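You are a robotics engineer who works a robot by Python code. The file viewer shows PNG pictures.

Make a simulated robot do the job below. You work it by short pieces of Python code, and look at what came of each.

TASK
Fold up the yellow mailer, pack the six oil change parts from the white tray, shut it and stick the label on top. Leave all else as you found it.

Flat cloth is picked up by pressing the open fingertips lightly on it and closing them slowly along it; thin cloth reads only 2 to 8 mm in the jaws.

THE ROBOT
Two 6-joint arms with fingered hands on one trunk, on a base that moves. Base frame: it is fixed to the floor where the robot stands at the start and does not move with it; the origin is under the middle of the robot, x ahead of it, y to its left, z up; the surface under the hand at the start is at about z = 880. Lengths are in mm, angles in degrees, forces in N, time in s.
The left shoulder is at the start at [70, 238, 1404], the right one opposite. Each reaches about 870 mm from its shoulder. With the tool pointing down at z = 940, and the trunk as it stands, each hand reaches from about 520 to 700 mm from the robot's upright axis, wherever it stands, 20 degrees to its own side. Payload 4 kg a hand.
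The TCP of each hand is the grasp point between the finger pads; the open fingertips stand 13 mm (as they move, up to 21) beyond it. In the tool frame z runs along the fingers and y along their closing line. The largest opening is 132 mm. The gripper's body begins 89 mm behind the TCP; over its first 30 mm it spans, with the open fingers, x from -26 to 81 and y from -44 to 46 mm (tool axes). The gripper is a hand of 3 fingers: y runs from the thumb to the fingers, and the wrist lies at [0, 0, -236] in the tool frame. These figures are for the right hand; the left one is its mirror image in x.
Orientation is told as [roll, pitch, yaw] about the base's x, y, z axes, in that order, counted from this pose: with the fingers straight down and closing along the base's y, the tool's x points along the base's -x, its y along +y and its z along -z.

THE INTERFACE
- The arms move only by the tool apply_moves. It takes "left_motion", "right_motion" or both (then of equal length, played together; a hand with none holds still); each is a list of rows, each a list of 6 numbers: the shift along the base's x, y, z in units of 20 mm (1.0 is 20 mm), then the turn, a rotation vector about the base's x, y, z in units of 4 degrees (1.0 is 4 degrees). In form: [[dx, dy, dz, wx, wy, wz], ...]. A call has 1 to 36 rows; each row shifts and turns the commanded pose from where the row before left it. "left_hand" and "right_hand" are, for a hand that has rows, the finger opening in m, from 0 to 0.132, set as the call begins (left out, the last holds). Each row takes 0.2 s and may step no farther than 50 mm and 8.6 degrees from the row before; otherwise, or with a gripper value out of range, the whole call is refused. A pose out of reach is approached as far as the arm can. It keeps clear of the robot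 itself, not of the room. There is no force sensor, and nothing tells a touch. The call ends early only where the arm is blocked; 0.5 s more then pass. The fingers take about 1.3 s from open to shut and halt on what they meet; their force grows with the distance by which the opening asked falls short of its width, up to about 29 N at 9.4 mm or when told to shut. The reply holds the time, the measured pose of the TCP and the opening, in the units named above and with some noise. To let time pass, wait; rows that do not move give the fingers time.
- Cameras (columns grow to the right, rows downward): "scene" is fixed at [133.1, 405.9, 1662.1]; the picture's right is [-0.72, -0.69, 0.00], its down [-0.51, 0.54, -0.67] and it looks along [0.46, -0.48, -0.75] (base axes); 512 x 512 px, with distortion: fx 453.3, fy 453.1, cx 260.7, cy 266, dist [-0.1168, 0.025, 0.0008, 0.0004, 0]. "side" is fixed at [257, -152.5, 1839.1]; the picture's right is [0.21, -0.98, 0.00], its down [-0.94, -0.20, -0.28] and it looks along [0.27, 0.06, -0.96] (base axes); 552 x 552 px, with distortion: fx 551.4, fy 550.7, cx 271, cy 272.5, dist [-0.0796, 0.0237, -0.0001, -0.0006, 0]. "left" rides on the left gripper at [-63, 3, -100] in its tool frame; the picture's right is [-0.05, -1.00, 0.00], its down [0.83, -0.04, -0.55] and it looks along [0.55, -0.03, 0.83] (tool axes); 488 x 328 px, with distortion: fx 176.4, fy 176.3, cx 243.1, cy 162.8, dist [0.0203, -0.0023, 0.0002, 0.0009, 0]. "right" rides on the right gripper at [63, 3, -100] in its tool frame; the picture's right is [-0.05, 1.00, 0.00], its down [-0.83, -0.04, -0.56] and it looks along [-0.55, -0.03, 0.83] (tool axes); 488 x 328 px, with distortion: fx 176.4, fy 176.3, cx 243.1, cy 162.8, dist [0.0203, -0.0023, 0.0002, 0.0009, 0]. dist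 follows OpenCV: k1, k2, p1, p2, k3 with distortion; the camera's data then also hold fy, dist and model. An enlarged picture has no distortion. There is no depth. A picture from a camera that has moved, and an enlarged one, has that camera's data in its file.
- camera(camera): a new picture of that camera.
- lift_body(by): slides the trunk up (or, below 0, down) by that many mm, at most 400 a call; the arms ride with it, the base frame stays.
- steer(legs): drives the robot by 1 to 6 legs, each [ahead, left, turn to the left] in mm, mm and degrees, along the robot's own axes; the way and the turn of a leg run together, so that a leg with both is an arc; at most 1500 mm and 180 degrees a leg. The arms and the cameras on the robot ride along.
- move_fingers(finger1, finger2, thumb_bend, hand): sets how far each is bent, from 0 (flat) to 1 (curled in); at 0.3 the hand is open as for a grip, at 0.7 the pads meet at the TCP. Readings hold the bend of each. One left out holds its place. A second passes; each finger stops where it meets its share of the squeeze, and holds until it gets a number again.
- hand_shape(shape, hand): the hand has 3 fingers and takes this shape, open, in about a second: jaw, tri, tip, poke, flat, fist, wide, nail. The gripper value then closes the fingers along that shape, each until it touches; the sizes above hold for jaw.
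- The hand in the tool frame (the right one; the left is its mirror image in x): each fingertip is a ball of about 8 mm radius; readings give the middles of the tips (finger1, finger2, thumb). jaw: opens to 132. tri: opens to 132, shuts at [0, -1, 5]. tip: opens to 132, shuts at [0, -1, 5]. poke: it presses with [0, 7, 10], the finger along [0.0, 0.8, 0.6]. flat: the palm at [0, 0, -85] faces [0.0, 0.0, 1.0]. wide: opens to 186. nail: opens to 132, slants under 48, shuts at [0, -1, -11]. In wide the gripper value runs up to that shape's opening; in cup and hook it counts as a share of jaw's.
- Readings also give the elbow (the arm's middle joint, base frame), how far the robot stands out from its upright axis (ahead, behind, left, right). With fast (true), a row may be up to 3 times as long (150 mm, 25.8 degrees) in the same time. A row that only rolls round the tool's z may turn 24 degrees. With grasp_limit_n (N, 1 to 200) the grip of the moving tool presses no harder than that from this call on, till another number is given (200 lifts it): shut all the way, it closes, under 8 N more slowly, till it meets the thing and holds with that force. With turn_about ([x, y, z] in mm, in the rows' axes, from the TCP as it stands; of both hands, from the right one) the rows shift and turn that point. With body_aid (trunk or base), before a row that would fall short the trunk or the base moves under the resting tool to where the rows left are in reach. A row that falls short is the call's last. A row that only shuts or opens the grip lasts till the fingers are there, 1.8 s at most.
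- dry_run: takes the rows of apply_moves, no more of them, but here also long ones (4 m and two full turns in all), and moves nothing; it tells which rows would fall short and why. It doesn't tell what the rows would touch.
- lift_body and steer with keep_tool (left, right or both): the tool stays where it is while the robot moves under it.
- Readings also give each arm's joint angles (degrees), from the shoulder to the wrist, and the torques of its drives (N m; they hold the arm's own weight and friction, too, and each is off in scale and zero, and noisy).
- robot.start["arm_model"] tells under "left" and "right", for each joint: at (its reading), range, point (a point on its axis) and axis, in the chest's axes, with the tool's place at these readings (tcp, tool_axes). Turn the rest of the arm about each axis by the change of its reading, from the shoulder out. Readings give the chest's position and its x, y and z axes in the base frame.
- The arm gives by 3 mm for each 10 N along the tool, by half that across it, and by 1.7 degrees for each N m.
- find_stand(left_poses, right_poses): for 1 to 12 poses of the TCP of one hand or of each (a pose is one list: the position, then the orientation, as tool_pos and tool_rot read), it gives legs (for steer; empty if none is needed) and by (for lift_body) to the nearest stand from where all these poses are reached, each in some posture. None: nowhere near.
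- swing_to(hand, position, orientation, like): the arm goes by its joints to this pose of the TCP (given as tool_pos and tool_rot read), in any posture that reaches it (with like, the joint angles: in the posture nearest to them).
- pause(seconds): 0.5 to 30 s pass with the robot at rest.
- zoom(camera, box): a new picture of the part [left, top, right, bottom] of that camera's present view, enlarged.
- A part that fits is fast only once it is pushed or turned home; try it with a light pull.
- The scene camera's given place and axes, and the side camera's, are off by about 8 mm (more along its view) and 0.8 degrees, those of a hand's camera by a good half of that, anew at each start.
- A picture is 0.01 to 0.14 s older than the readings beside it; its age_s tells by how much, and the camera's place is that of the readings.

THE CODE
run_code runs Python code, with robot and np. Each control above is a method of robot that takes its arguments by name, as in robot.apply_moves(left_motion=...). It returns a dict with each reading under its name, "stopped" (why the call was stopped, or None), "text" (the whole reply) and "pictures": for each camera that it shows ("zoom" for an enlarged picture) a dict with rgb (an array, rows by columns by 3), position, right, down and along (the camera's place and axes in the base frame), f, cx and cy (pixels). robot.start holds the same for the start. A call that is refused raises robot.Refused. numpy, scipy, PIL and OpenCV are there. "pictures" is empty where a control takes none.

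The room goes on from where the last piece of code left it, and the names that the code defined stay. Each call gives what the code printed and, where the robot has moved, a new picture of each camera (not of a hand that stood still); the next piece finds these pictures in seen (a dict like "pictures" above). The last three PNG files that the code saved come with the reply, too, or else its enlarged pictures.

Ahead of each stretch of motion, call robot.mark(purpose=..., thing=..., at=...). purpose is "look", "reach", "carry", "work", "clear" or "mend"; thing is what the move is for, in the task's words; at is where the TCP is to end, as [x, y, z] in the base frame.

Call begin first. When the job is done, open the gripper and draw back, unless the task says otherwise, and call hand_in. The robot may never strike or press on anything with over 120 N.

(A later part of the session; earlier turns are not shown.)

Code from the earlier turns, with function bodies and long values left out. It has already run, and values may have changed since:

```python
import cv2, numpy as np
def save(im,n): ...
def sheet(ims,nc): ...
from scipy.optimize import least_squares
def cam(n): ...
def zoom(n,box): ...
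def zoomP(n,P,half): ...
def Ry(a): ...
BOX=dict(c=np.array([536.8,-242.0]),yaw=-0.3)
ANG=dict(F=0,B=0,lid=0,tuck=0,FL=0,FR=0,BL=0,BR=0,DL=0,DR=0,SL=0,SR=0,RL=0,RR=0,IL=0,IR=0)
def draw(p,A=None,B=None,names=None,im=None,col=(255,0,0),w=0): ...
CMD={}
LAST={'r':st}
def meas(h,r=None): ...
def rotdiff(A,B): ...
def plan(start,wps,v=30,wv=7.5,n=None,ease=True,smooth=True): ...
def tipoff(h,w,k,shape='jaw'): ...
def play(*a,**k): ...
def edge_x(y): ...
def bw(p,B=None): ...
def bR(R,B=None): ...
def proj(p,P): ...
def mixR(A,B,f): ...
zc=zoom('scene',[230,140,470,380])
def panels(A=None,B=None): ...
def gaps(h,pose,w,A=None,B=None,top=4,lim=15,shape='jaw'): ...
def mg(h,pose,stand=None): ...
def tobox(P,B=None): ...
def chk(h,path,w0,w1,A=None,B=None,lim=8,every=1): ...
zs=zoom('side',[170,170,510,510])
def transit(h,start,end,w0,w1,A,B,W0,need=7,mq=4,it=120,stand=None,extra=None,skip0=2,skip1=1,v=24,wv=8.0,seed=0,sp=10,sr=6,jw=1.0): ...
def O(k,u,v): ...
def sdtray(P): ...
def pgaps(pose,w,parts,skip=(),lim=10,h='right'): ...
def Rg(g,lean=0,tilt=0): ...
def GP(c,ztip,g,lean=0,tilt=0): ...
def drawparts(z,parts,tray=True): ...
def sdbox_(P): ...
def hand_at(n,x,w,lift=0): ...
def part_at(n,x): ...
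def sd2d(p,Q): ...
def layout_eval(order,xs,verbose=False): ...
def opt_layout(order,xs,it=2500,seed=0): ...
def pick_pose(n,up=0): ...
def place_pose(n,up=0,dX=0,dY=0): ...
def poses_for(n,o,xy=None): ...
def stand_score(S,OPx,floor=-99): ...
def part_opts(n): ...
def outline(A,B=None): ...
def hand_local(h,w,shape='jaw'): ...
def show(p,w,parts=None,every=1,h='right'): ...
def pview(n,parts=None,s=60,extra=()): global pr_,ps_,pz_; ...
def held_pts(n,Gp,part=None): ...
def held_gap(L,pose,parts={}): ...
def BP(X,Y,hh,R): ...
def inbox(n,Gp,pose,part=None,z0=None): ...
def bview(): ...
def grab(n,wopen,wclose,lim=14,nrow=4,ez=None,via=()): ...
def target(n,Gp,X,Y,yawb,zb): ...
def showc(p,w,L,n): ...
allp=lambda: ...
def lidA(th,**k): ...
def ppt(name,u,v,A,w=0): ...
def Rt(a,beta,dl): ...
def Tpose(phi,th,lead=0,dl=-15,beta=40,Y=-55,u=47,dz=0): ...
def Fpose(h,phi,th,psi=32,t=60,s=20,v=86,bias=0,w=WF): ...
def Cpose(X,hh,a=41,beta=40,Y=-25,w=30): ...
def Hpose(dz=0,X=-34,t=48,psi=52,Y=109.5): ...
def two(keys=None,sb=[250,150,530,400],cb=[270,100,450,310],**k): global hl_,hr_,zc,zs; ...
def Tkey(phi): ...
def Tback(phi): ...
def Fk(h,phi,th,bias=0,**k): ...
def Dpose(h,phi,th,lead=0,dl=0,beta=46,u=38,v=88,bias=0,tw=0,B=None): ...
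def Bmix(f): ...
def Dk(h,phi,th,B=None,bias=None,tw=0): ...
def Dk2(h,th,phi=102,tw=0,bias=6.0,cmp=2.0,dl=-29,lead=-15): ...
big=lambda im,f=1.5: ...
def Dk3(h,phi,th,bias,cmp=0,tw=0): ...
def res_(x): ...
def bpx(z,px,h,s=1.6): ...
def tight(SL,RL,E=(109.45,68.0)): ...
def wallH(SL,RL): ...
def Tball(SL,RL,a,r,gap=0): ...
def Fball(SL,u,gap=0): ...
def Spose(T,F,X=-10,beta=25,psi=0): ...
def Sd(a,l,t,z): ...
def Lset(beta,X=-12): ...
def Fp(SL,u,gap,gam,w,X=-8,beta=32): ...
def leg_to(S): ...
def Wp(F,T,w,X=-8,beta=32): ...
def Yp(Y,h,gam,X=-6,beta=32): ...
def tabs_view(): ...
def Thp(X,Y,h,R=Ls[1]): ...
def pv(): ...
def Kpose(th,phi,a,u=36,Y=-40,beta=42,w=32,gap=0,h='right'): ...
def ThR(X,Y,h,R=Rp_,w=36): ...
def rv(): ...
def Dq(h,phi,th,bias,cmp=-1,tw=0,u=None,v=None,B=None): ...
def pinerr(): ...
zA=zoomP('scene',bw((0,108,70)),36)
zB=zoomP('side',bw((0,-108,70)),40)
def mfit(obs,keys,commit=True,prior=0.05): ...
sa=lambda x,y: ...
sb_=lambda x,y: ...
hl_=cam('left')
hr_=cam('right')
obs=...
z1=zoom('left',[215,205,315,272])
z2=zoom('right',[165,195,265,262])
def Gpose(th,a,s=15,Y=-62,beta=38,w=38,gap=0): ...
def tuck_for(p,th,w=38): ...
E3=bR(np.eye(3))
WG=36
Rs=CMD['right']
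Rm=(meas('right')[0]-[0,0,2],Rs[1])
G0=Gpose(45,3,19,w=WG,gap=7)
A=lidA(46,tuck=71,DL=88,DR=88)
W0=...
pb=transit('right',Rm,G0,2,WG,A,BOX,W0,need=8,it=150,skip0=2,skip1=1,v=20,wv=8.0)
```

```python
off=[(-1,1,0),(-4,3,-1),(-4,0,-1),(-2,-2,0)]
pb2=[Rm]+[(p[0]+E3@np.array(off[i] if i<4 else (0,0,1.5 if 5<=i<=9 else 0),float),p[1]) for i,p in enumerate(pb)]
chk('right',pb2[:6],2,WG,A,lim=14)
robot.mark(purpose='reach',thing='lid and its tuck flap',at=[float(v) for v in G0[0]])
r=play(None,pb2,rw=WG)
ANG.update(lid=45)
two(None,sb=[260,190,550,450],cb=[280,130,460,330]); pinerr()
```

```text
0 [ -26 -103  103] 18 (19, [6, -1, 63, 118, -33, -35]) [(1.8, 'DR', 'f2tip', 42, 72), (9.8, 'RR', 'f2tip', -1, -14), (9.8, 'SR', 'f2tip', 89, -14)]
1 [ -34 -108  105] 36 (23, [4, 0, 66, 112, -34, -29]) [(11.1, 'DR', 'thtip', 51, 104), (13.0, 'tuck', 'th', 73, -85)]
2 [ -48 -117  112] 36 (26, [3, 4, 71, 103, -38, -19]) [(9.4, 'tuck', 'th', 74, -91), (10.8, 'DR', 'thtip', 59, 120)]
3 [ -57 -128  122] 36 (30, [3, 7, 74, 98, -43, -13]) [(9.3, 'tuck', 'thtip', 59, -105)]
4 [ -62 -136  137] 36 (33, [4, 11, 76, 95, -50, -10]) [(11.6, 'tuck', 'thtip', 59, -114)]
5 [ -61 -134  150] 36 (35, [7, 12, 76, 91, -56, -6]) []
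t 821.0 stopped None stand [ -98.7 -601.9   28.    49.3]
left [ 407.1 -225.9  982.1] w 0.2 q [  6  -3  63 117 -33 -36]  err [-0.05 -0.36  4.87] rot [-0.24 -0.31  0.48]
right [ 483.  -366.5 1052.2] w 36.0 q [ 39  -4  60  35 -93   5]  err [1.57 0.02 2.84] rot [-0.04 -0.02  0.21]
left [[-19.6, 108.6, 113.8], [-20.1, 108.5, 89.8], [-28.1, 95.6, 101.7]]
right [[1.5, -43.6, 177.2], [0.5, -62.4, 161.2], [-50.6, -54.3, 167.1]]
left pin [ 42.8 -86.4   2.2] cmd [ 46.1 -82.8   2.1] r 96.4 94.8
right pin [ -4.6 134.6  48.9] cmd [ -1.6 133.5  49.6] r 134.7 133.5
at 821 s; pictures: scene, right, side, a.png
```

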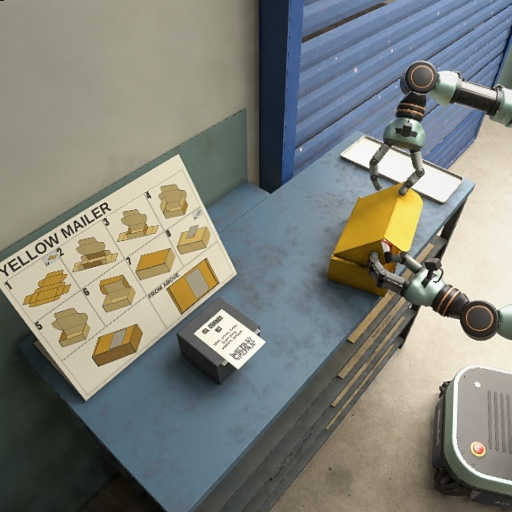

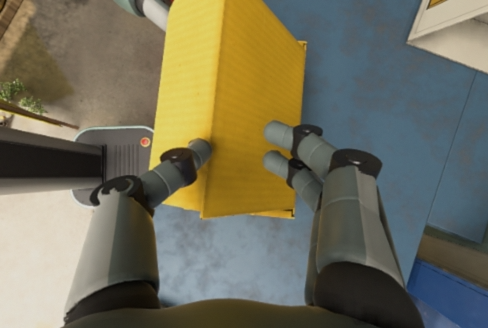

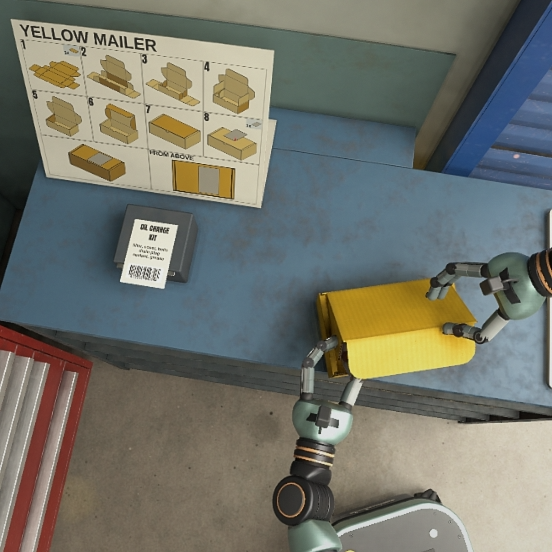

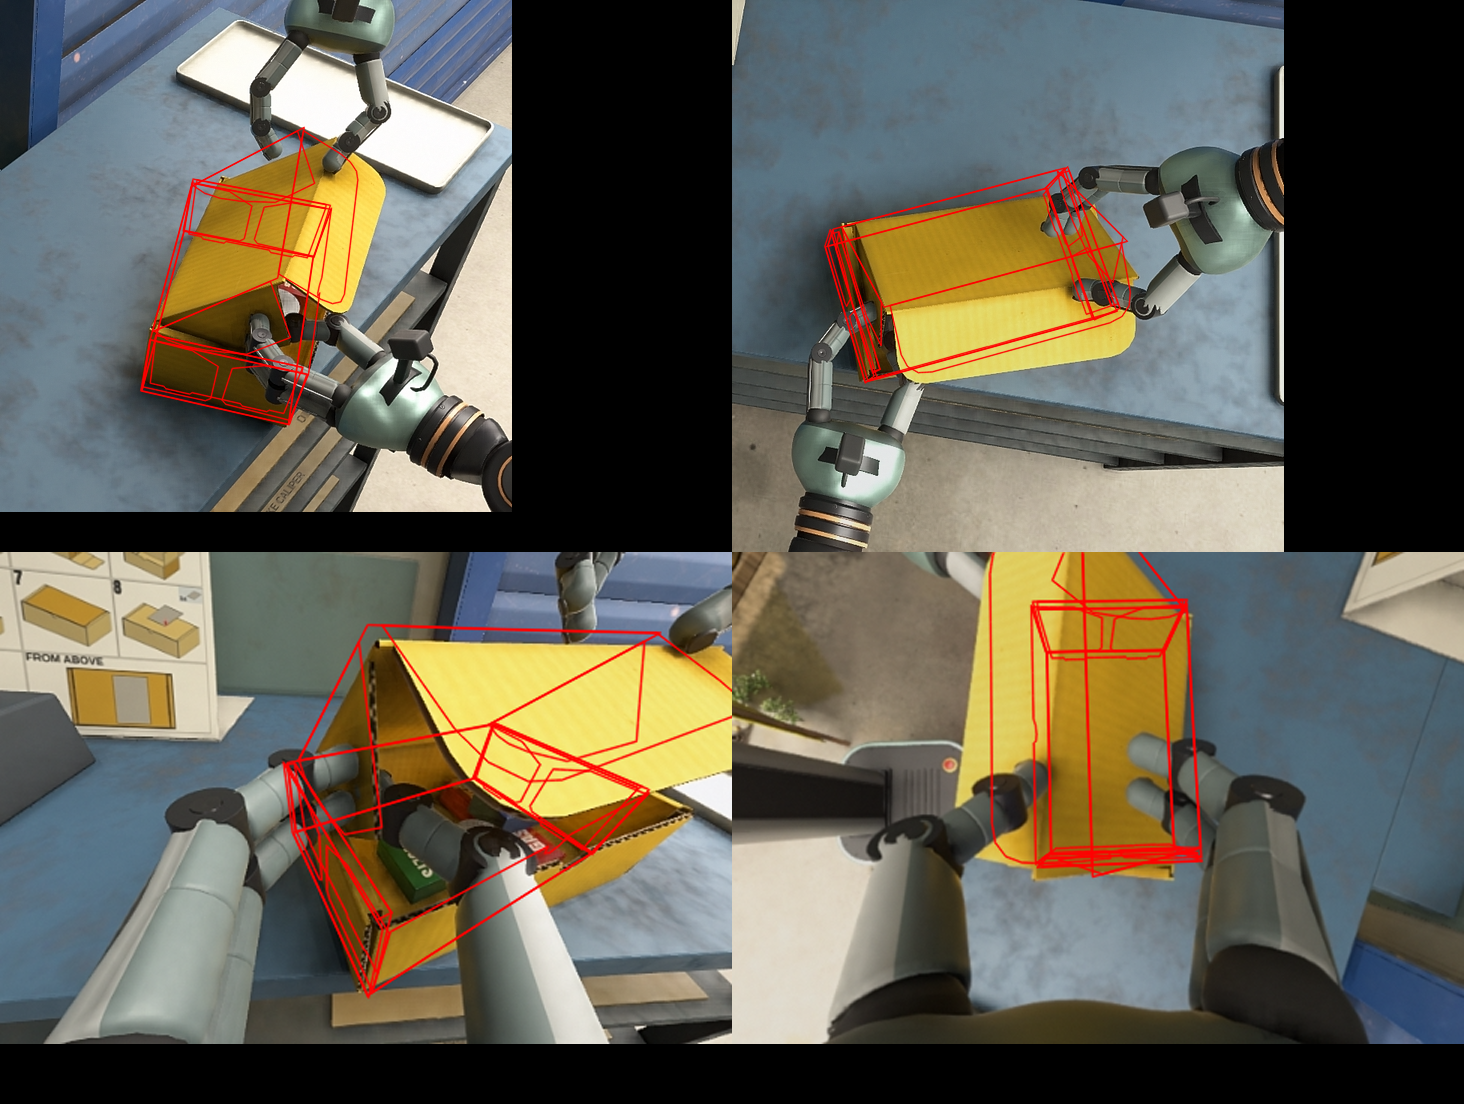

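```python
S_=lambda x,y:np.array([x-732,y],float); L_=lambda x,y:np.array([x,y-552])/1.5; R_=lambda x,y:np.array([x-732,y-552])/1.5
obs=[(zs,'SL',(69.5,-67.4),S_(841,225)),(zs,'lid',(129,-102.5),S_(1138,277)),(zs,'lid',(129,102.5),S_(892,311)),
 (zc,'lid',(129,-102.5),(335,139)),(zc,'SR',(69.5,67.4),(222,178)),(zc,'SL',(-1,-67.4,-1.2),(143,383)),(zc,'SL',(-1,67.4,-1.2),(286,428)),(zc,'lid',(129,102.5),(286,283)),
 (hl_,'lid',(129,102.5),L_(379,644)),(hl_,'F',(68.3,110.7),L_(690,811)),(hl_,'SL',(-1,67.4,-1),L_(361,993)),(hr_,'lid',(129,-102.5),R_(1034,878)),(hr_,'SR',(69.5,67.4),R_(1172,868))]
mfit(obs,('lid','B'))
two(None,sb=[280,210,530,440],cb=[290,150,450,320]); pinerr()
print([np.round(bw((a*68,b*114.5,0))[:2]).tolist() for a in (-1,1) for b in (-1,1)],edge_x(-230),edge_x(-420))
```

```text
box [ 470.5 -314.    20.9] {'lid': 46.3, 'B': 91.0}
[[1.2, 0.2], [-0.3, -0.5], [-4.3, 3.3], [-0.3, -1.9], [-3.3, -1.2], [-1.0, -0.7], [0.6, 0.1], [-1.3, -0.5], [0.3, 0.6], [0.1, 1.6], [-0.7, 3.1], [-0.9, -0.9], [0.4, 5.1]]
left [[-20.3, 110.8, 113.8], [-20.8, 110.7, 89.8], [-27.3, 96.9, 101.7]]
right [[17.5, -38.1, 177.2], [18.6, -56.9, 161.2], [-33.1, -54.5, 167.1]]
left pin [ 37.1 -87.    0.3] cmd [ 40.6 -83.6   0.1] r 94.6 92.9
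right pin [-24.3 120.2  51.2] cmd [-21.2 119.3  51.8] r 122.6 121.2
[[448.0, -445.0], [366.0, -231.0], [575.0, -397.0], [493.0, -183.0]] 378.7496667008909 389.20599938396447
at 821 s; pictures: a.png
```

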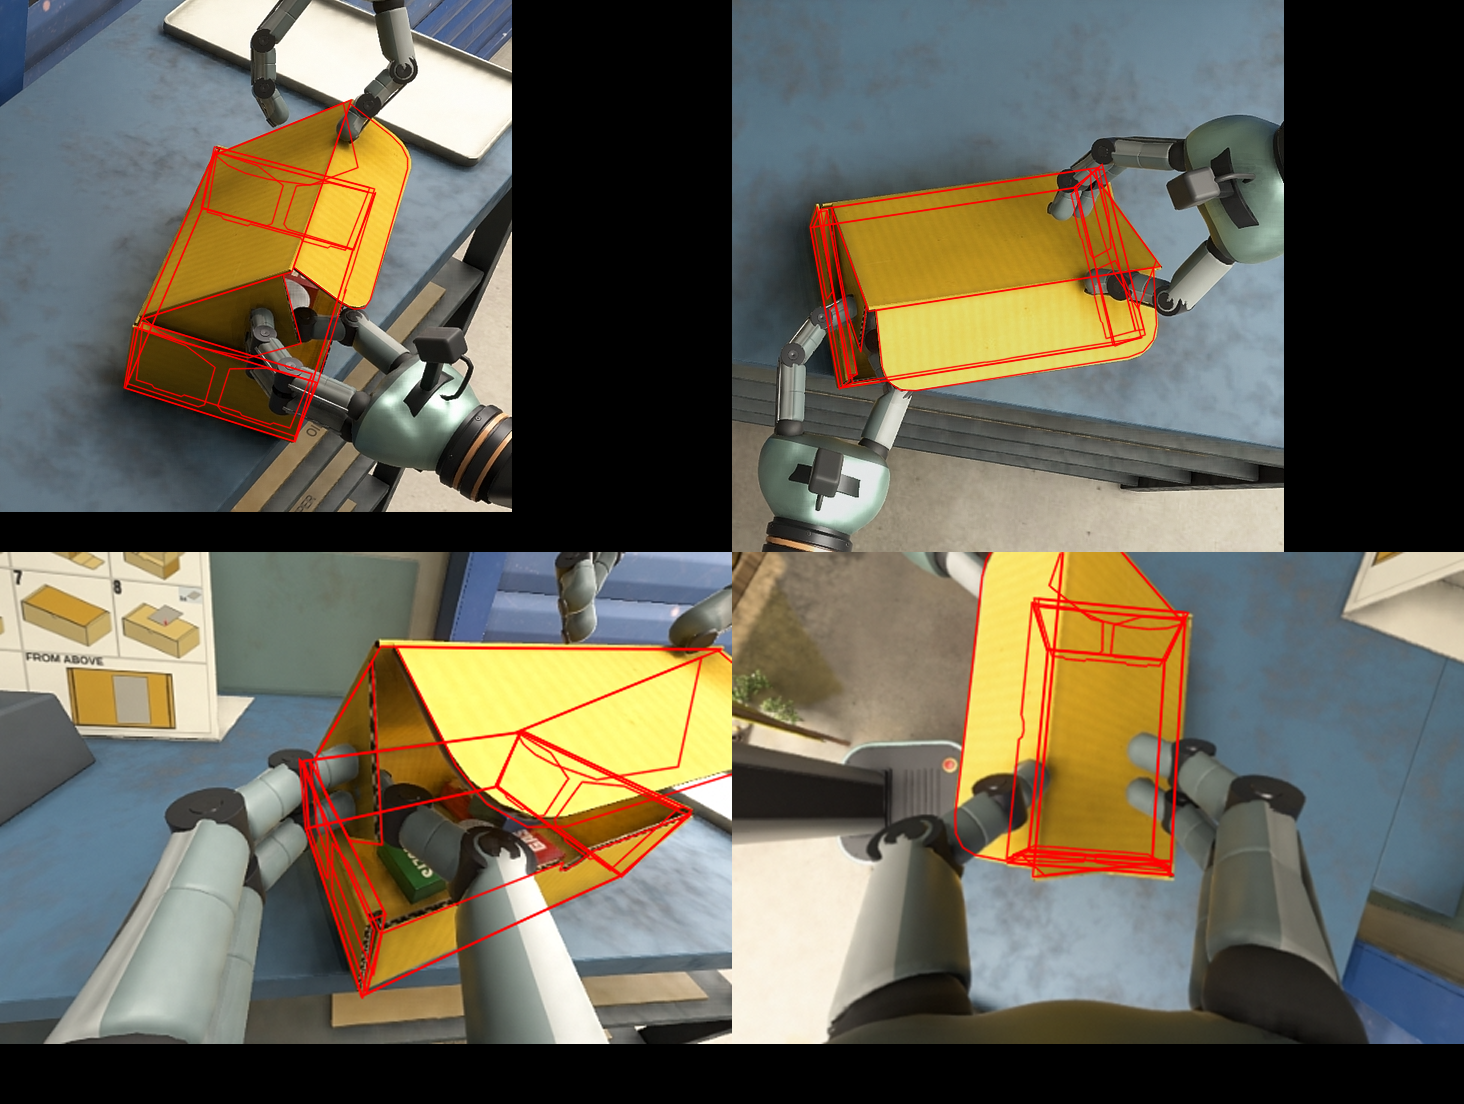

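```python
ax,ay,az=bR(np.eye(3)).T; E3=bR(np.eye(3)); eR_=np.array([1.0,0,1.5])
for th,a,s in ((47.5,4,19),(49,20,17.5),(52,38,16),(55,54,14.5),(61,61,14.5),(65,61,15),(72,46,16),(80,34,17),(91,30,18)):
    p=Gpose(th,a,s,w=WG); print(th,a,tuck_for(p,th,WG),mg('right',p))
Rs=CMD['right']; G1=Gpose(47.5,4,19,w=WG,gap=6); G2=Gpose(47.5,5,19,w=WG,gap=-3.5)
W=[(Rs[0]+E3@[-9,0,-0.5],mixR(Rs[1],G1[1],0.6)),(G1[0]-eR_+E3@[1,0,0],G1[1]),(G2[0]-eR_,G2[1])]
pb=plan(Rs,W,v=8)
chk('right',[(p[0]+eR_,p[1]) for p in pb],WG,WG,lim=14)
robot.mark(purpose='reach',thing='lid and its tuck flap',at=[float(v) for v in G2[0]])
r=play(None,pb)
two(None,sb=[280,210,530,440],cb=[290,150,450,320]); pinerr()
```

```text
47.5 4 (np.float64(63.0), np.float64(31.6)) (19, [29, -4, 74, 33, -92, 12])
49 20 (np.float64(81.4), np.float64(35.1)) (8, [18, -6, 86, 30, -81, 2])
52 38 (np.float64(97.9), np.float64(39.2)) (3, [7, -8, 93, 31, -64, -13])
55 54 (np.float64(110.6), np.float64(42.8)) (3, [0, -8, 92, 40, -46, -33])
61 61 (np.float64(111.7), np.float64(43.0)) (3, [-3, -8, 89, 49, -38, -47])
65 61 (np.float64(108.0), np.float64(42.0)) (3, [-3, -8, 88, 51, -38, -49])
72 46 (np.float64(83.0), np.float64(36.3)) (3, [0, -8, 91, 36, -51, -26])
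80 34 (np.float64(56.1), np.float64(32.9)) (4, [4, -7, 89, 32, -62, -14])
91 30 (np.float64(33.5), np.float64(32.0)) (5, [6, -7, 85, 32, -62, -13])
0 [-11 -53 171] 36 (19, [37, -3, 62, 35, -92, 6]) [(0.8, 'tuck', 'thtip', 3, -52), (1.4, 'lid', 'thtip', 140, -52)]
1 [-18 -53 170] 36 (19, [34, -4, 67, 34, -92, 9]) [(3.4, 'tuck', 'thtip', 9, -51), (6.7, 'lid', 'thtip', 144, -51)]
2 [-25 -55 168] 36 (19, [32, -4, 70, 34, -92, 11]) [(4.9, 'tuck', 'thtip', 16, -52), (12.4, 'lid', 'f2tip', 106, -60)]
3 [-32 -55 165] 36 (19, [30, -4, 73, 34, -92, 12]) [(5.1, 'tuck', 'thtip', 23, -52), (5.9, 'lid', 'f2tip', 109, -61)]
4 [-37 -56 160] 36 (18, [28, -4, 74, 33, -91, 11]) [(-0.7, 'lid', 'f2tip', 110, -62), (3.3, 'tuck', 'thtip', 30, -52)]
5 [-39 -55 157] 36 (18, [27, -4, 75, 33, -91, 11]) [(-4.3, 'lid', 'f2tip', 110, -62), (1.7, 'tuck', 'thtip', 34, -52)]
t 822.5 stopped None stand [ -98.7 -601.9   28.    49.3]
left [ 407.7 -225.7  981.9] w 0.2 q [  6  -3  62 118 -33 -36]  err [ 0.55 -0.16  4.67] rot [-0.23 -0.21  0.58]
right [ 453.8 -379.6 1038.6] w 36.6 q [ 27  -5  77  32 -91  11]  err [1.03 0.18 2.4 ] rot [ 0.13 -0.35 -0.21]
left [[-18.9, 110.2, 113.4], [-20.2, 110.7, 89.6], [-26.7, 96.9, 101.5]]
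right [[-13.1, -42.9, 164.7], [-11.7, -61.5, 148.8], [-64.8, -53.3, 152.4]]
left pin [ 36.8 -86.4   0.3] cmd [ 40.6 -83.6   0.1] r 93.9 92.9
right pin [  7.1 134.1  49.9] cmd [  9.6 133.3  50.2] r 134.3 133.6
at 823 s; pictures: scene, right, side, a.png
```

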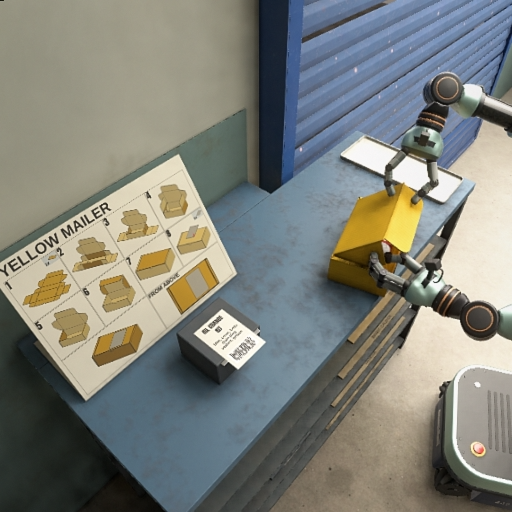

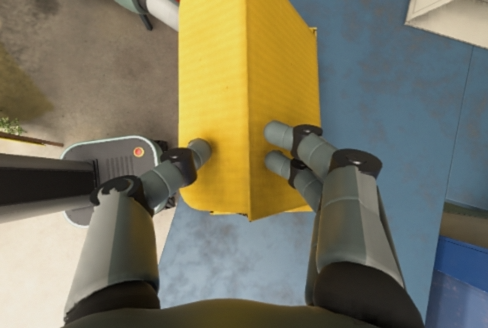

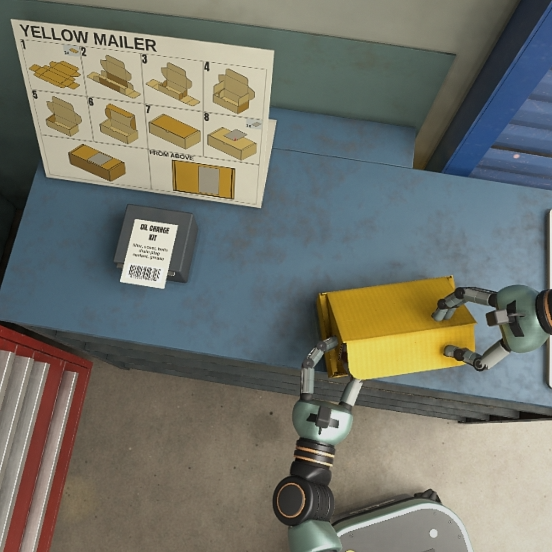

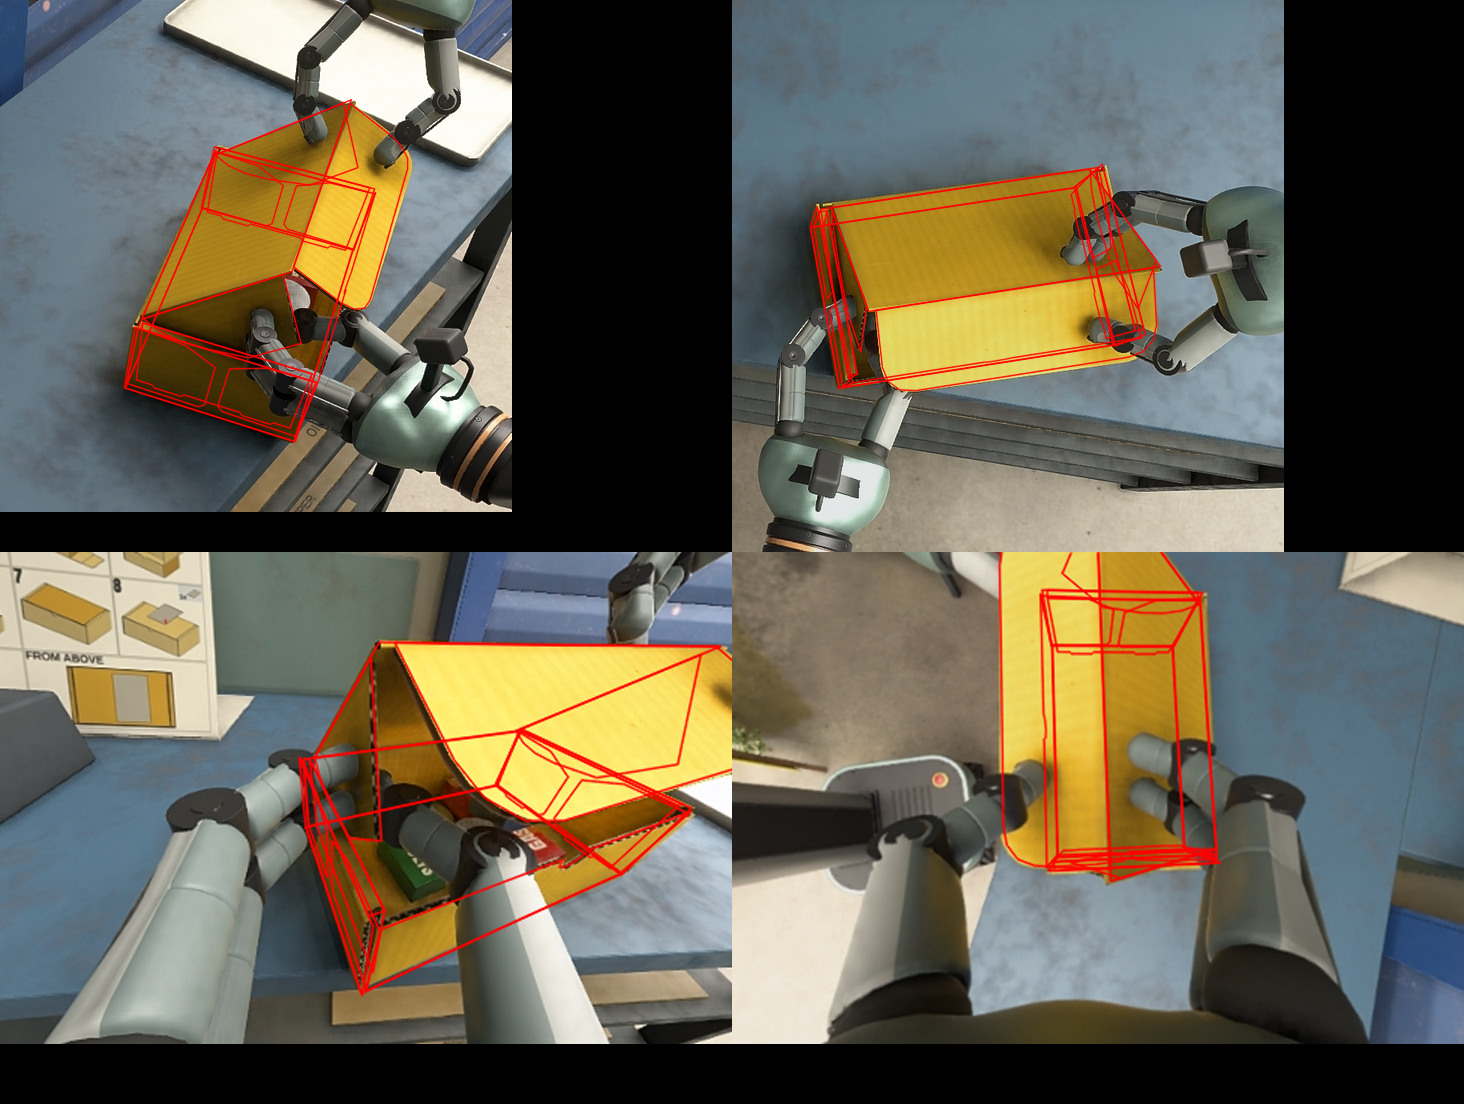

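```python
Ls=CMD['left']; Lm=(Ls[0]+[0,0,3.5],Ls[1]); zt=Ls[1][:,2]
pl=[Lm]+plan(Lm,[(Lm[0]-40*zt,Ls[1]),(Lm[0]-80*zt+14*ay+3*az,Ls[1]),(Lm[0]-95*zt+45*ay+12*az,Ls[1])],v=24)
chk('left',[(p[0]+[0,0,1.2],p[1]) for p in pl],2,38,lim=20)
Rs=CMD['right']
robot.mark(purpose='clear',thing='left dust flap',at=[float(v) for v in pl[-1][0]])
r=play(pl,[(Rs[0]-1.5*az,Rs[1])],lw=38)
two(None,sb=[280,210,530,440],cb=[290,150,450,320])
```

```text
0 [-28 105 102] 18 (15, [7, -3, 61, 116, -34, -36]) [(6.2, 'DL', 'f2tip', 41, -73), (9.8, 'RL', 'f2tip', -6, 16), (9.8, 'SL', 'f2tip', 88, 16)]
1 [-38 109 102] 38 (17, [5, -2, 64, 116, -34, -34]) [(11.9, 'DL', 'thtip', 50, -102), (12.3, 'tuck', 'th', 71, 78), (17.4, 'RL', 'f2tip', -19, 23)]
2 [-57 118 103] 38 (20, [1, -1, 69, 115, -34, -32]) [(11.1, 'DL', 'thtip', 62, -117), (12.3, 'tuck', 'th', 75, 82)]
3 [-76 128 105] 38 (23, [-2, 0, 73, 115, -34, -31]) [(16.9, 'tuck', 'thtip', 77, 97)]
4 [-93 142 107] 38 (25, [-5, 3, 76, 117, -34, -30]) []
5 [-105  157  111] 38 (28, [-7, 5, 78, 118, -34, -29]) []
6 [-113  177  116] 38 (31, [-8, 8, 80, 120, -34, -28]) []
7 [-115  188  119] 38 (32, [-9, 10, 81, 121, -34, -27]) []
t 825.2 stopped None stand [ -98.7 -601.9   28.    47.8]
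left [ 295.7 -180.1  997.9] w 39.3 q [-10  10  82 122 -34 -27]  err [-0.61 -0.37 -0.26] rot [-0.27  0.19  0.38]
right [ 452.2 -378.9 1035.7] w 34.7 q [ 27  -5  76  33 -91  11]  err [-0.57  0.88  1.  ] rot [-0.01 -0.06  0.04]
left [[-99.8, 210.8, 128.6], [-101.4, 210.3, 105.2], [-123.7, 158.3, 118.0]]
right [[-14.3, -41.6, 161.6], [-13.6, -60.0, 145.1], [-66.1, -52.1, 149.7]]
at 825 s; pictures: scene, left, side, a.png
```

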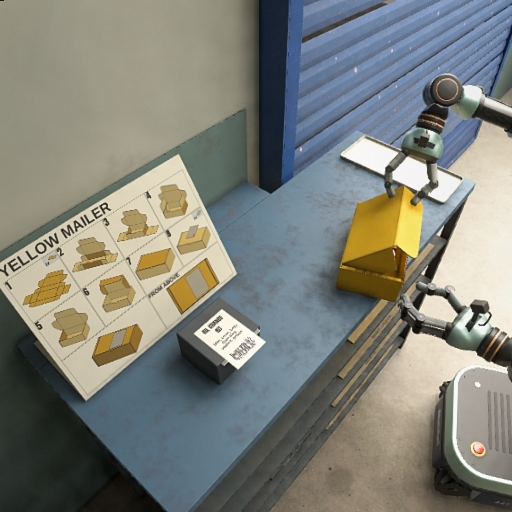

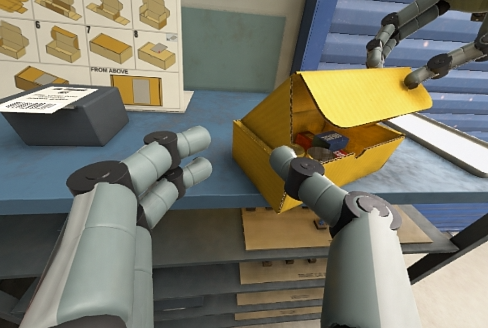

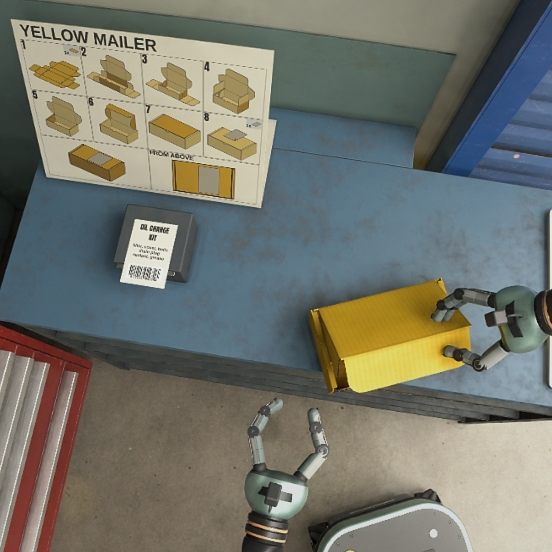

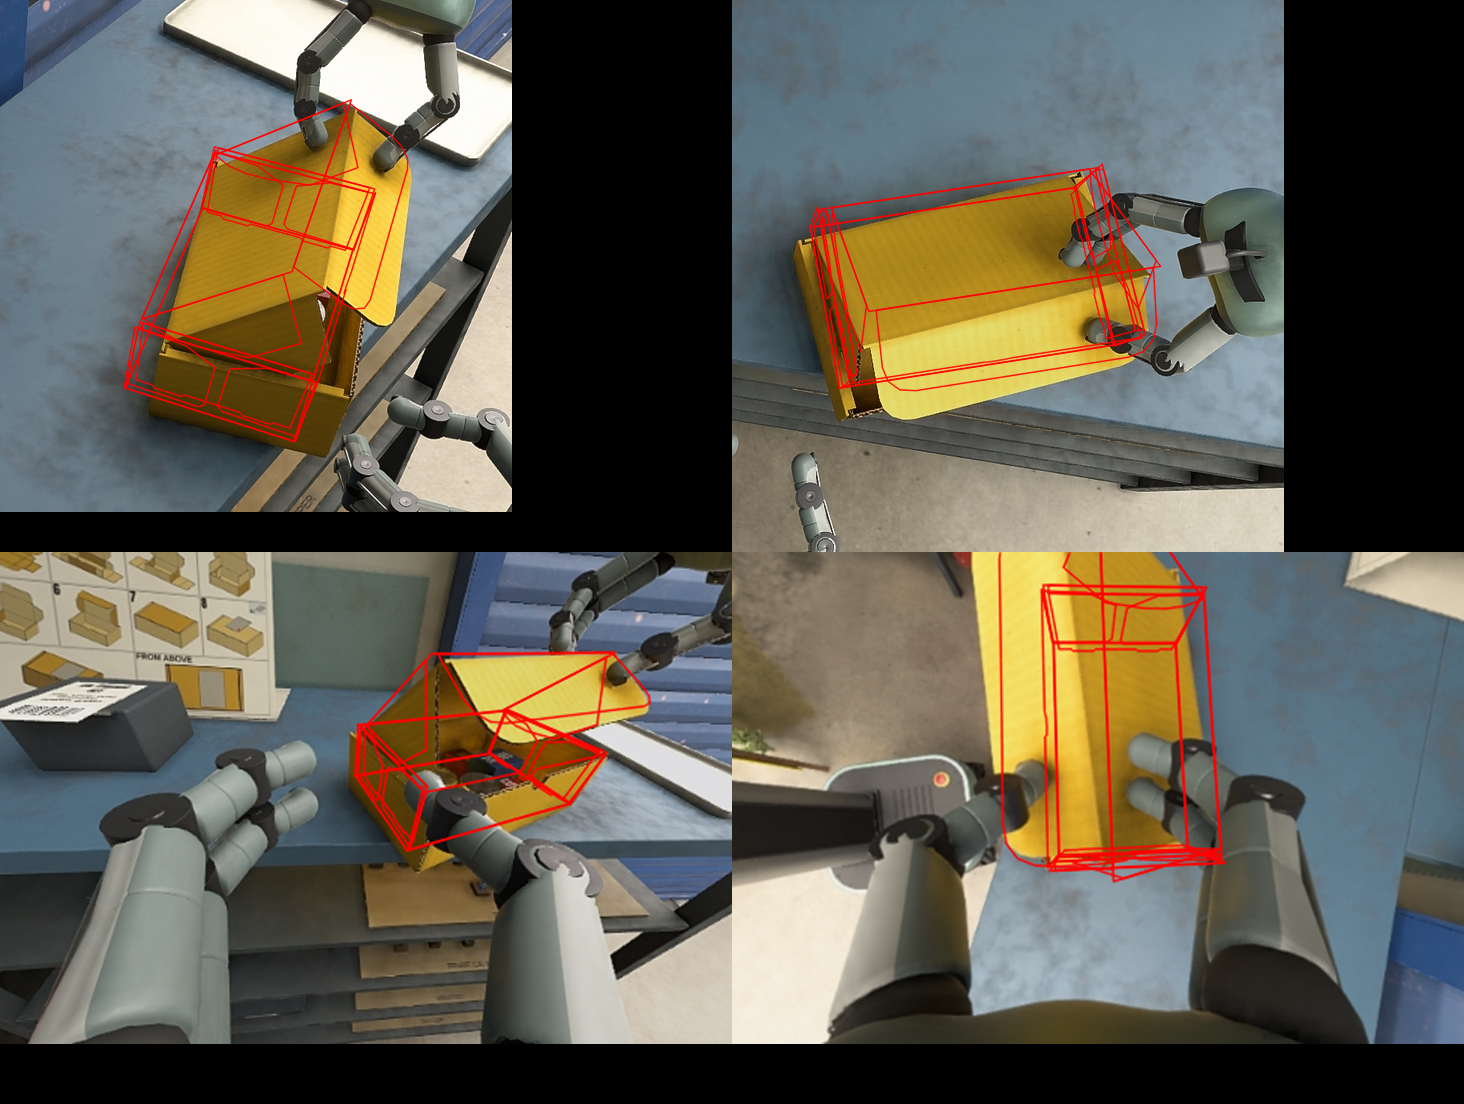

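```python
obs=[(zs,'SL',(69.5,-67.4),S_(801,241)),(zs,'lid',(129,-102.5),S_(1147,274)),(zs,'lid',(129,102.5),S_(866,345)),(zs,'SR',(69.5,67.4),S_(1079,172)),
 (zc,'lid',(129,-102.5),(353,108)),(zc,'SR',(69.5,67.4),(215,160)),(zc,'SL',(-1,-67.4,-1.2),(150,413)),(zc,'SL',(-1,67.4,-1.2),(329,456)),(zc,'lid',(129,102.5),(326,291)),(zc,'SL',(69.5,-67.4),(162,345)),
 (hl_,'lid',(129,102.5),L_(443,660)),(hl_,'F',(68.3,110.7),L_(606,757)),(hl_,'SL',(-1,67.4,-1),L_(417,871)),(hr_,'lid',(129,-102.5),R_(1103,863))]
ANG.update(B=89.5,lid=49)
mfit(obs,('lid','B'))
two(None,sb=[280,210,530,440],cb=[290,150,450,320])
print([np.round(bw((a*68,b*114.5,0))[:2]).tolist() for a in (-1,1) for b in (-1,1)],edge_x(-230),edge_x(-420))
print(gaps('right',meas('right'),35,top=4))
```

```text
box [ 453.1 -309.7   26.4] {'lid': 48.3, 'B': 89.6}
[[1.0, 0.6], [2.0, -0.3], [-1.0, 1.3], [2.1, 0.0], [0.6, -0.5], [-1.3, -0.2], [-0.7, 0.8], [-1.8, 0.7], [-1.7, -1.5], [-0.1, 5.1], [-0.2, 1.3], [0.2, -0.8], [0.3, 2.6], [-0.1, -0.3]]
left [[-65.6, 207.9, 128.6], [-67.3, 207.5, 105.2], [-94.4, 157.8, 118.0]]
right [[-4.6, -51.6, 161.6], [-5.6, -70.0, 145.1], [-57.1, -57.1, 149.7]]
[[443.0, -443.0], [341.0, -237.0], [565.0, -382.0], [463.0, -177.0]] 378.7496667008909 389.20599938396447
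[(-2.5, 'tuck', 'thtip', 27, -56), (-1.6, 'lid', 'f2tip', 105, -70)]
at 825 s; pictures: a.png
```

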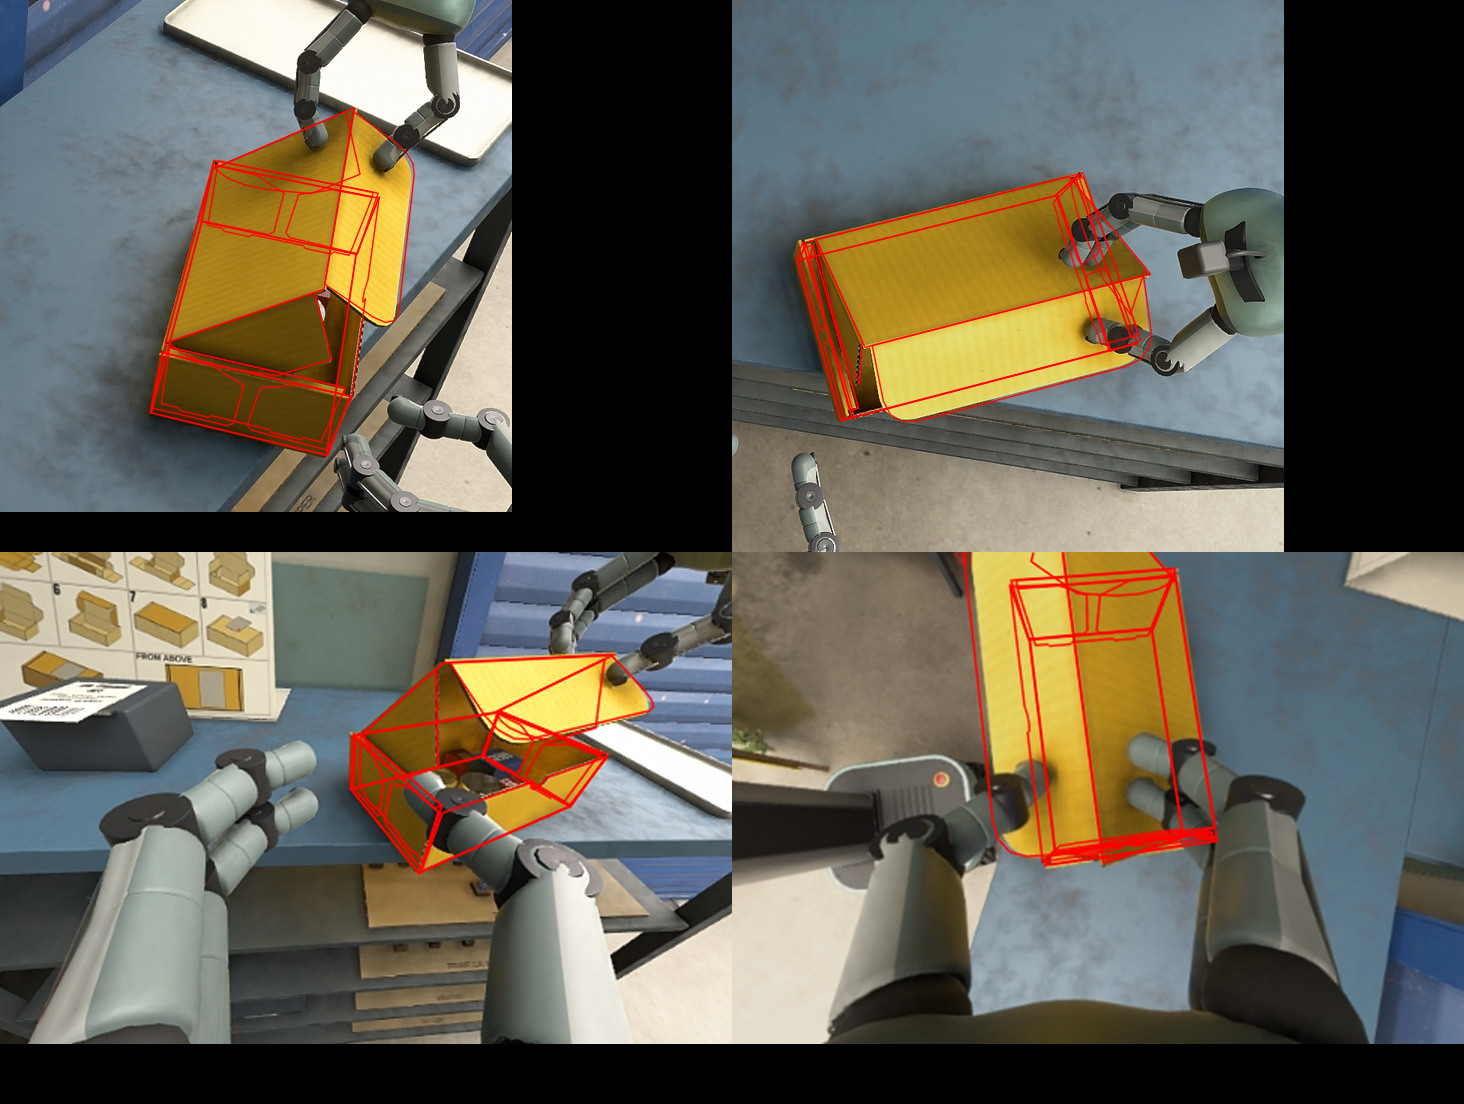

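```python
ax,ay,az=bR(np.eye(3)).T; E3=bR(np.eye(3)); ANG.update(tuck=75)
def rotY(a): return E3@Ry(-a)@E3.T
def lidloc(P,th):
    Rp,o,_=panels(lidA(th))['lid']; return Rp.T@(P-o)
pm=meas('right'); ft=np.array(LAST['r']['right_fingertips']); TH1=ANG['lid']+ANG['B']-90
f2l=lidloc(pm[0]+pm[1]@ft[1],TH1); print('f2 on lid',np.round(f2l,1),'thumb',np.round(lidloc(pm[0]+pm[1]@ft[2],TH1),1),TH1)
RC0=CMD['right'][1]; ec=CMD['right'][0]-pm[0]
def Hc(th,da,ds=0,dw=0,pen=0):
    R=rotY(da)@RC0; P=ppt('lid',f2l[0]+ds,f2l[1],lidA(th),f2l[2]+pen); return (P-R@(ft[1]+[0,dw/2,0])+ec,R)
def tuckst(p,th,dw=0):
    L=lidloc(p[0]-ec+p[1]@(ft[2]-[0,dw/2,0]),th)-[129,0,0]; d=np.hypot(L[0],L[2]); return np.round([np.degrees(np.arctan2(L[2],L[0])+np.arcsin(9/d)),np.sqrt(d*d-81)],1)
for th,da,ds,dw in ((TH1,0,0,0),(49,12,1.5,0),(50,24,3,0),(50,30,3.7,0),(52,38,4.5,-5),(54,44,5,-6),(62,52,5,-6),(66,55,5,-6)):
    p=Hc(th,da,ds,dw); print(th,da,tuckst(p,th,dw),mg('right',p))
pb=plan(CMD['right'],[Hc(49,12,1.5),Hc(50,24,3)],n=6)
robot.mark(purpose='work',thing='tuck flap of the lid',at=[float(v) for v in pb[-1][0]])
r=play(None,pb); print(r['right_fingertips'])
ANG.update(lid=50.5,tuck=94)
two(None,sb=[280,210,530,440],cb=[290,150,450,320])
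```

```text
f2 on lid [104.2 -70.   -7.1] thumb [145.5 -57.1  24.1] 47.88570981941473
47.88570981941473 0 [73.4 27.8] (17, [27, -4, 75, 33, -91, 11])
49 12 [85.6 32.1] (11, [19, -5, 84, 32, -82, 4])
50 24 [96.2 36.4] (8, [11, -6, 90, 33, -72, -5])
50 30 [101.8  38.7] (8, [8, -6, 92, 35, -66, -11])
52 38 [110.3  36. ] (8, [4, -6, 92, 39, -58, -20])
54 44 [114.3  36.4] (8, [2, -6, 91, 43, -51, -28])
62 52 [114.3  36.4] (9, [-1, -6, 88, 54, -43, -44])
66 55 [113.3  36.1] (9, [-2, -6, 86, 60, -40, -52])
t 826.9 stopped None stand [ -98.7 -601.9   28.    48. ]
left [ 296.1 -179.9  997.8] w 39.3 q [-10  10  82 122 -34 -27]  err [-0.21 -0.17 -0.36] rot [-0.28  0.19  0.38]
right [ 446.4 -383.  1024.7] w 36.8 q [ 11  -6  91  32 -73  -5]  err [-0.09 -0.11  2.27] rot [-0.18 -0.09  0.23]
[[12.2, 26.4, 4.7], [-11.6, 27.1, 5.5], [-0.6, -26.2, 4.0]]
left [[-65.1, 207.9, 128.5], [-66.8, 207.5, 105.1], [-94.0, 157.8, 117.9]]
right [[-16.4, -52.5, 161.0], [-9.9, -70.9, 147.4], [-59.6, -58.3, 128.8]]
at 827 s; pictures: scene, right, side, a.png
```

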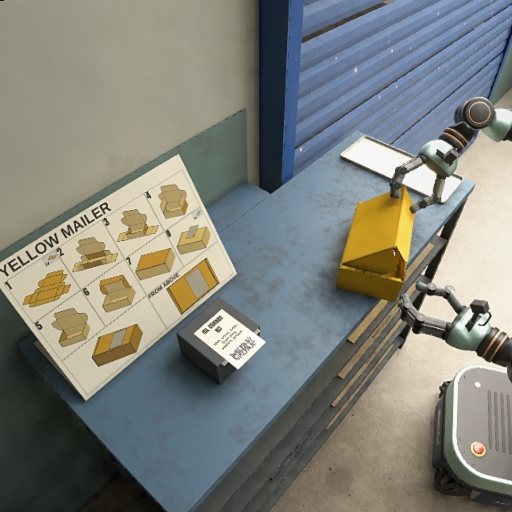

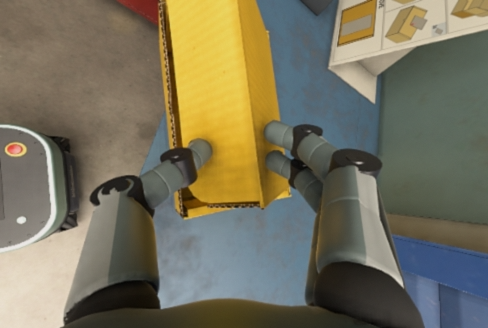

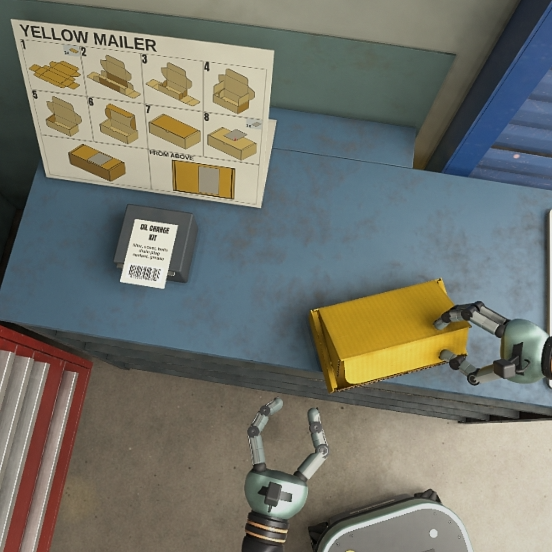

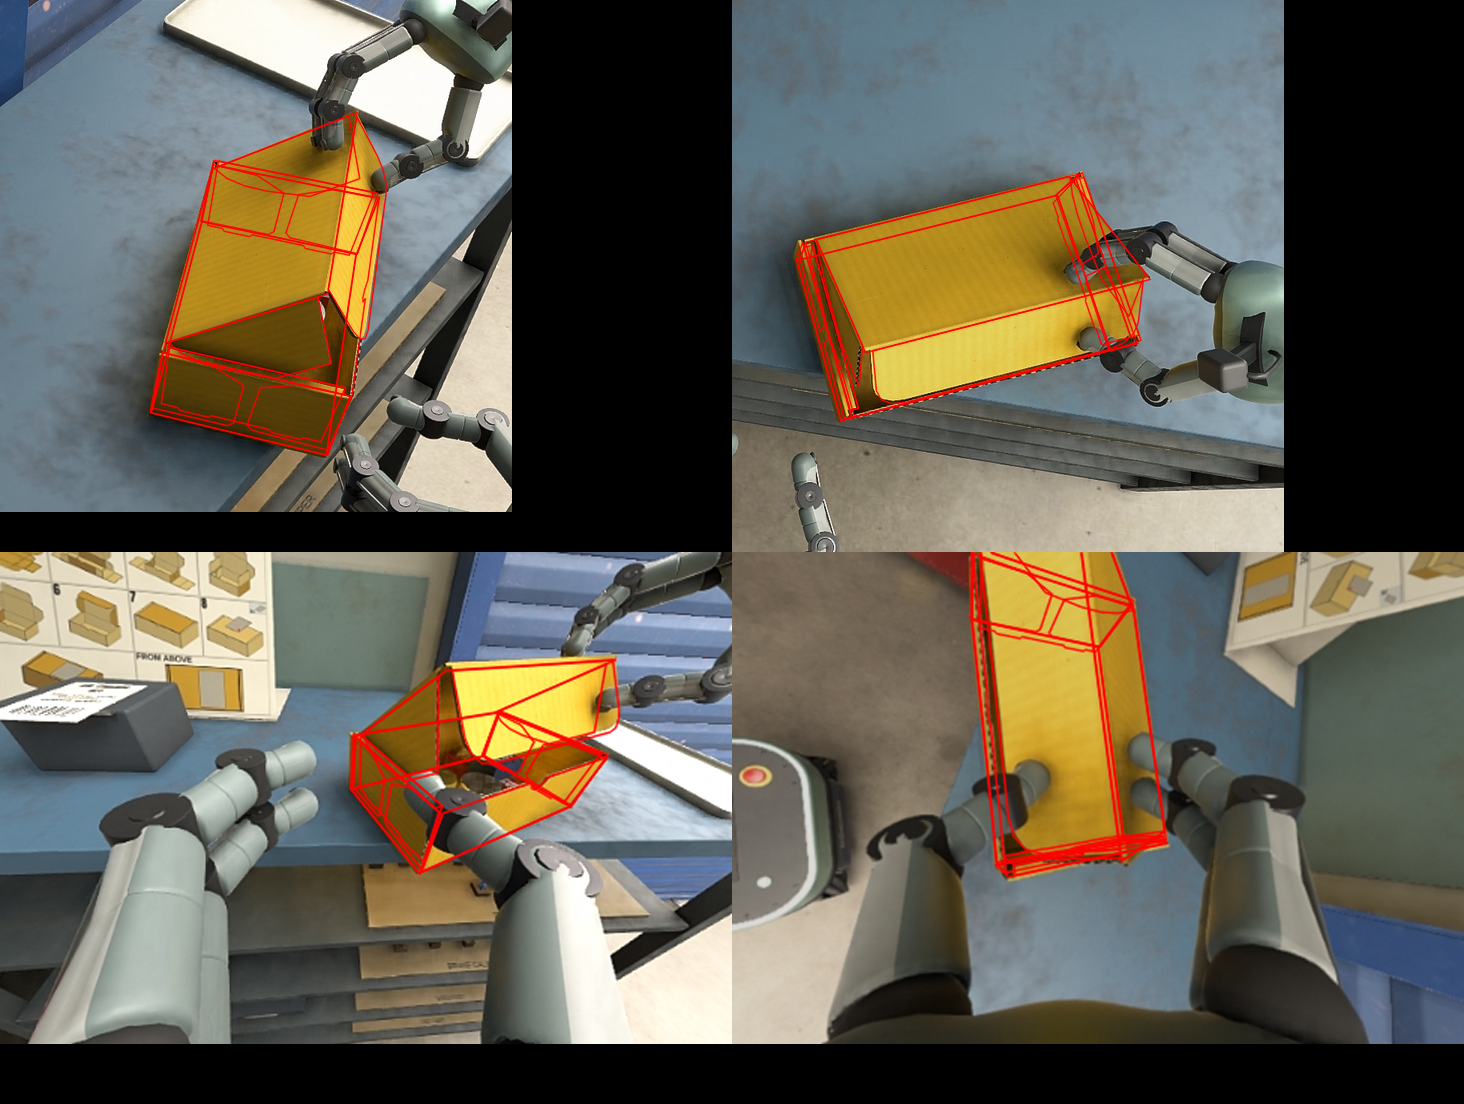

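```python
pb=plan(CMD['right'],[Hc(51,32,3.8,-4,0.5),Hc(54,44,4.8,-4,1)],n=5)
r=play(None,pb,rw=31); print(r['right_fingertips'])
ANG.update(lid=54,tuck=110)
two(None,sb=[280,210,530,440],cb=[290,150,450,320])
save(sheet([cv2.resize(draw(z,names=['tuck','F','lid']),None,fx=1.4,fy=1.4,interpolation=cv2.INTER_CUBIC) for z in (zoomP('scene',bw((-55,90,80)),28),zoomP('side',bw((-55,85,80)),28),zoom('left',[270,60,430,200]),zoom('right',[150,120,300,240]))],2),'b.png')
```

```text
t 828.4 stopped None stand [ -98.7 -601.9   28.    49.2]
left [ 296.  -179.9  997.8] w 39.3 q [ -9  10  82 122 -34 -27]  err [-0.31 -0.17 -0.36] rot [-0.28  0.19  0.38]
right [ 442.1 -384.3 1012.1] w 24.4 q [  1  -6  92  42 -52 -28]  err [-1.17  0.4   3.03] rot [-0.07  0.24  0.14]
[[11.8, 18.2, 5.5], [-12.2, 21.1, 4.3], [-0.4, -18.7, 2.6]]
left [[-65.2, 207.9, 128.5], [-66.9, 207.5, 105.1], [-94.0, 157.9, 117.9]]
right [[-32.5, -51.0, 148.3], [-21.5, -70.9, 140.0], [-53.5, -58.9, 116.5]]
at 828 s; pictures: scene, right, side, a.png, b.png
```

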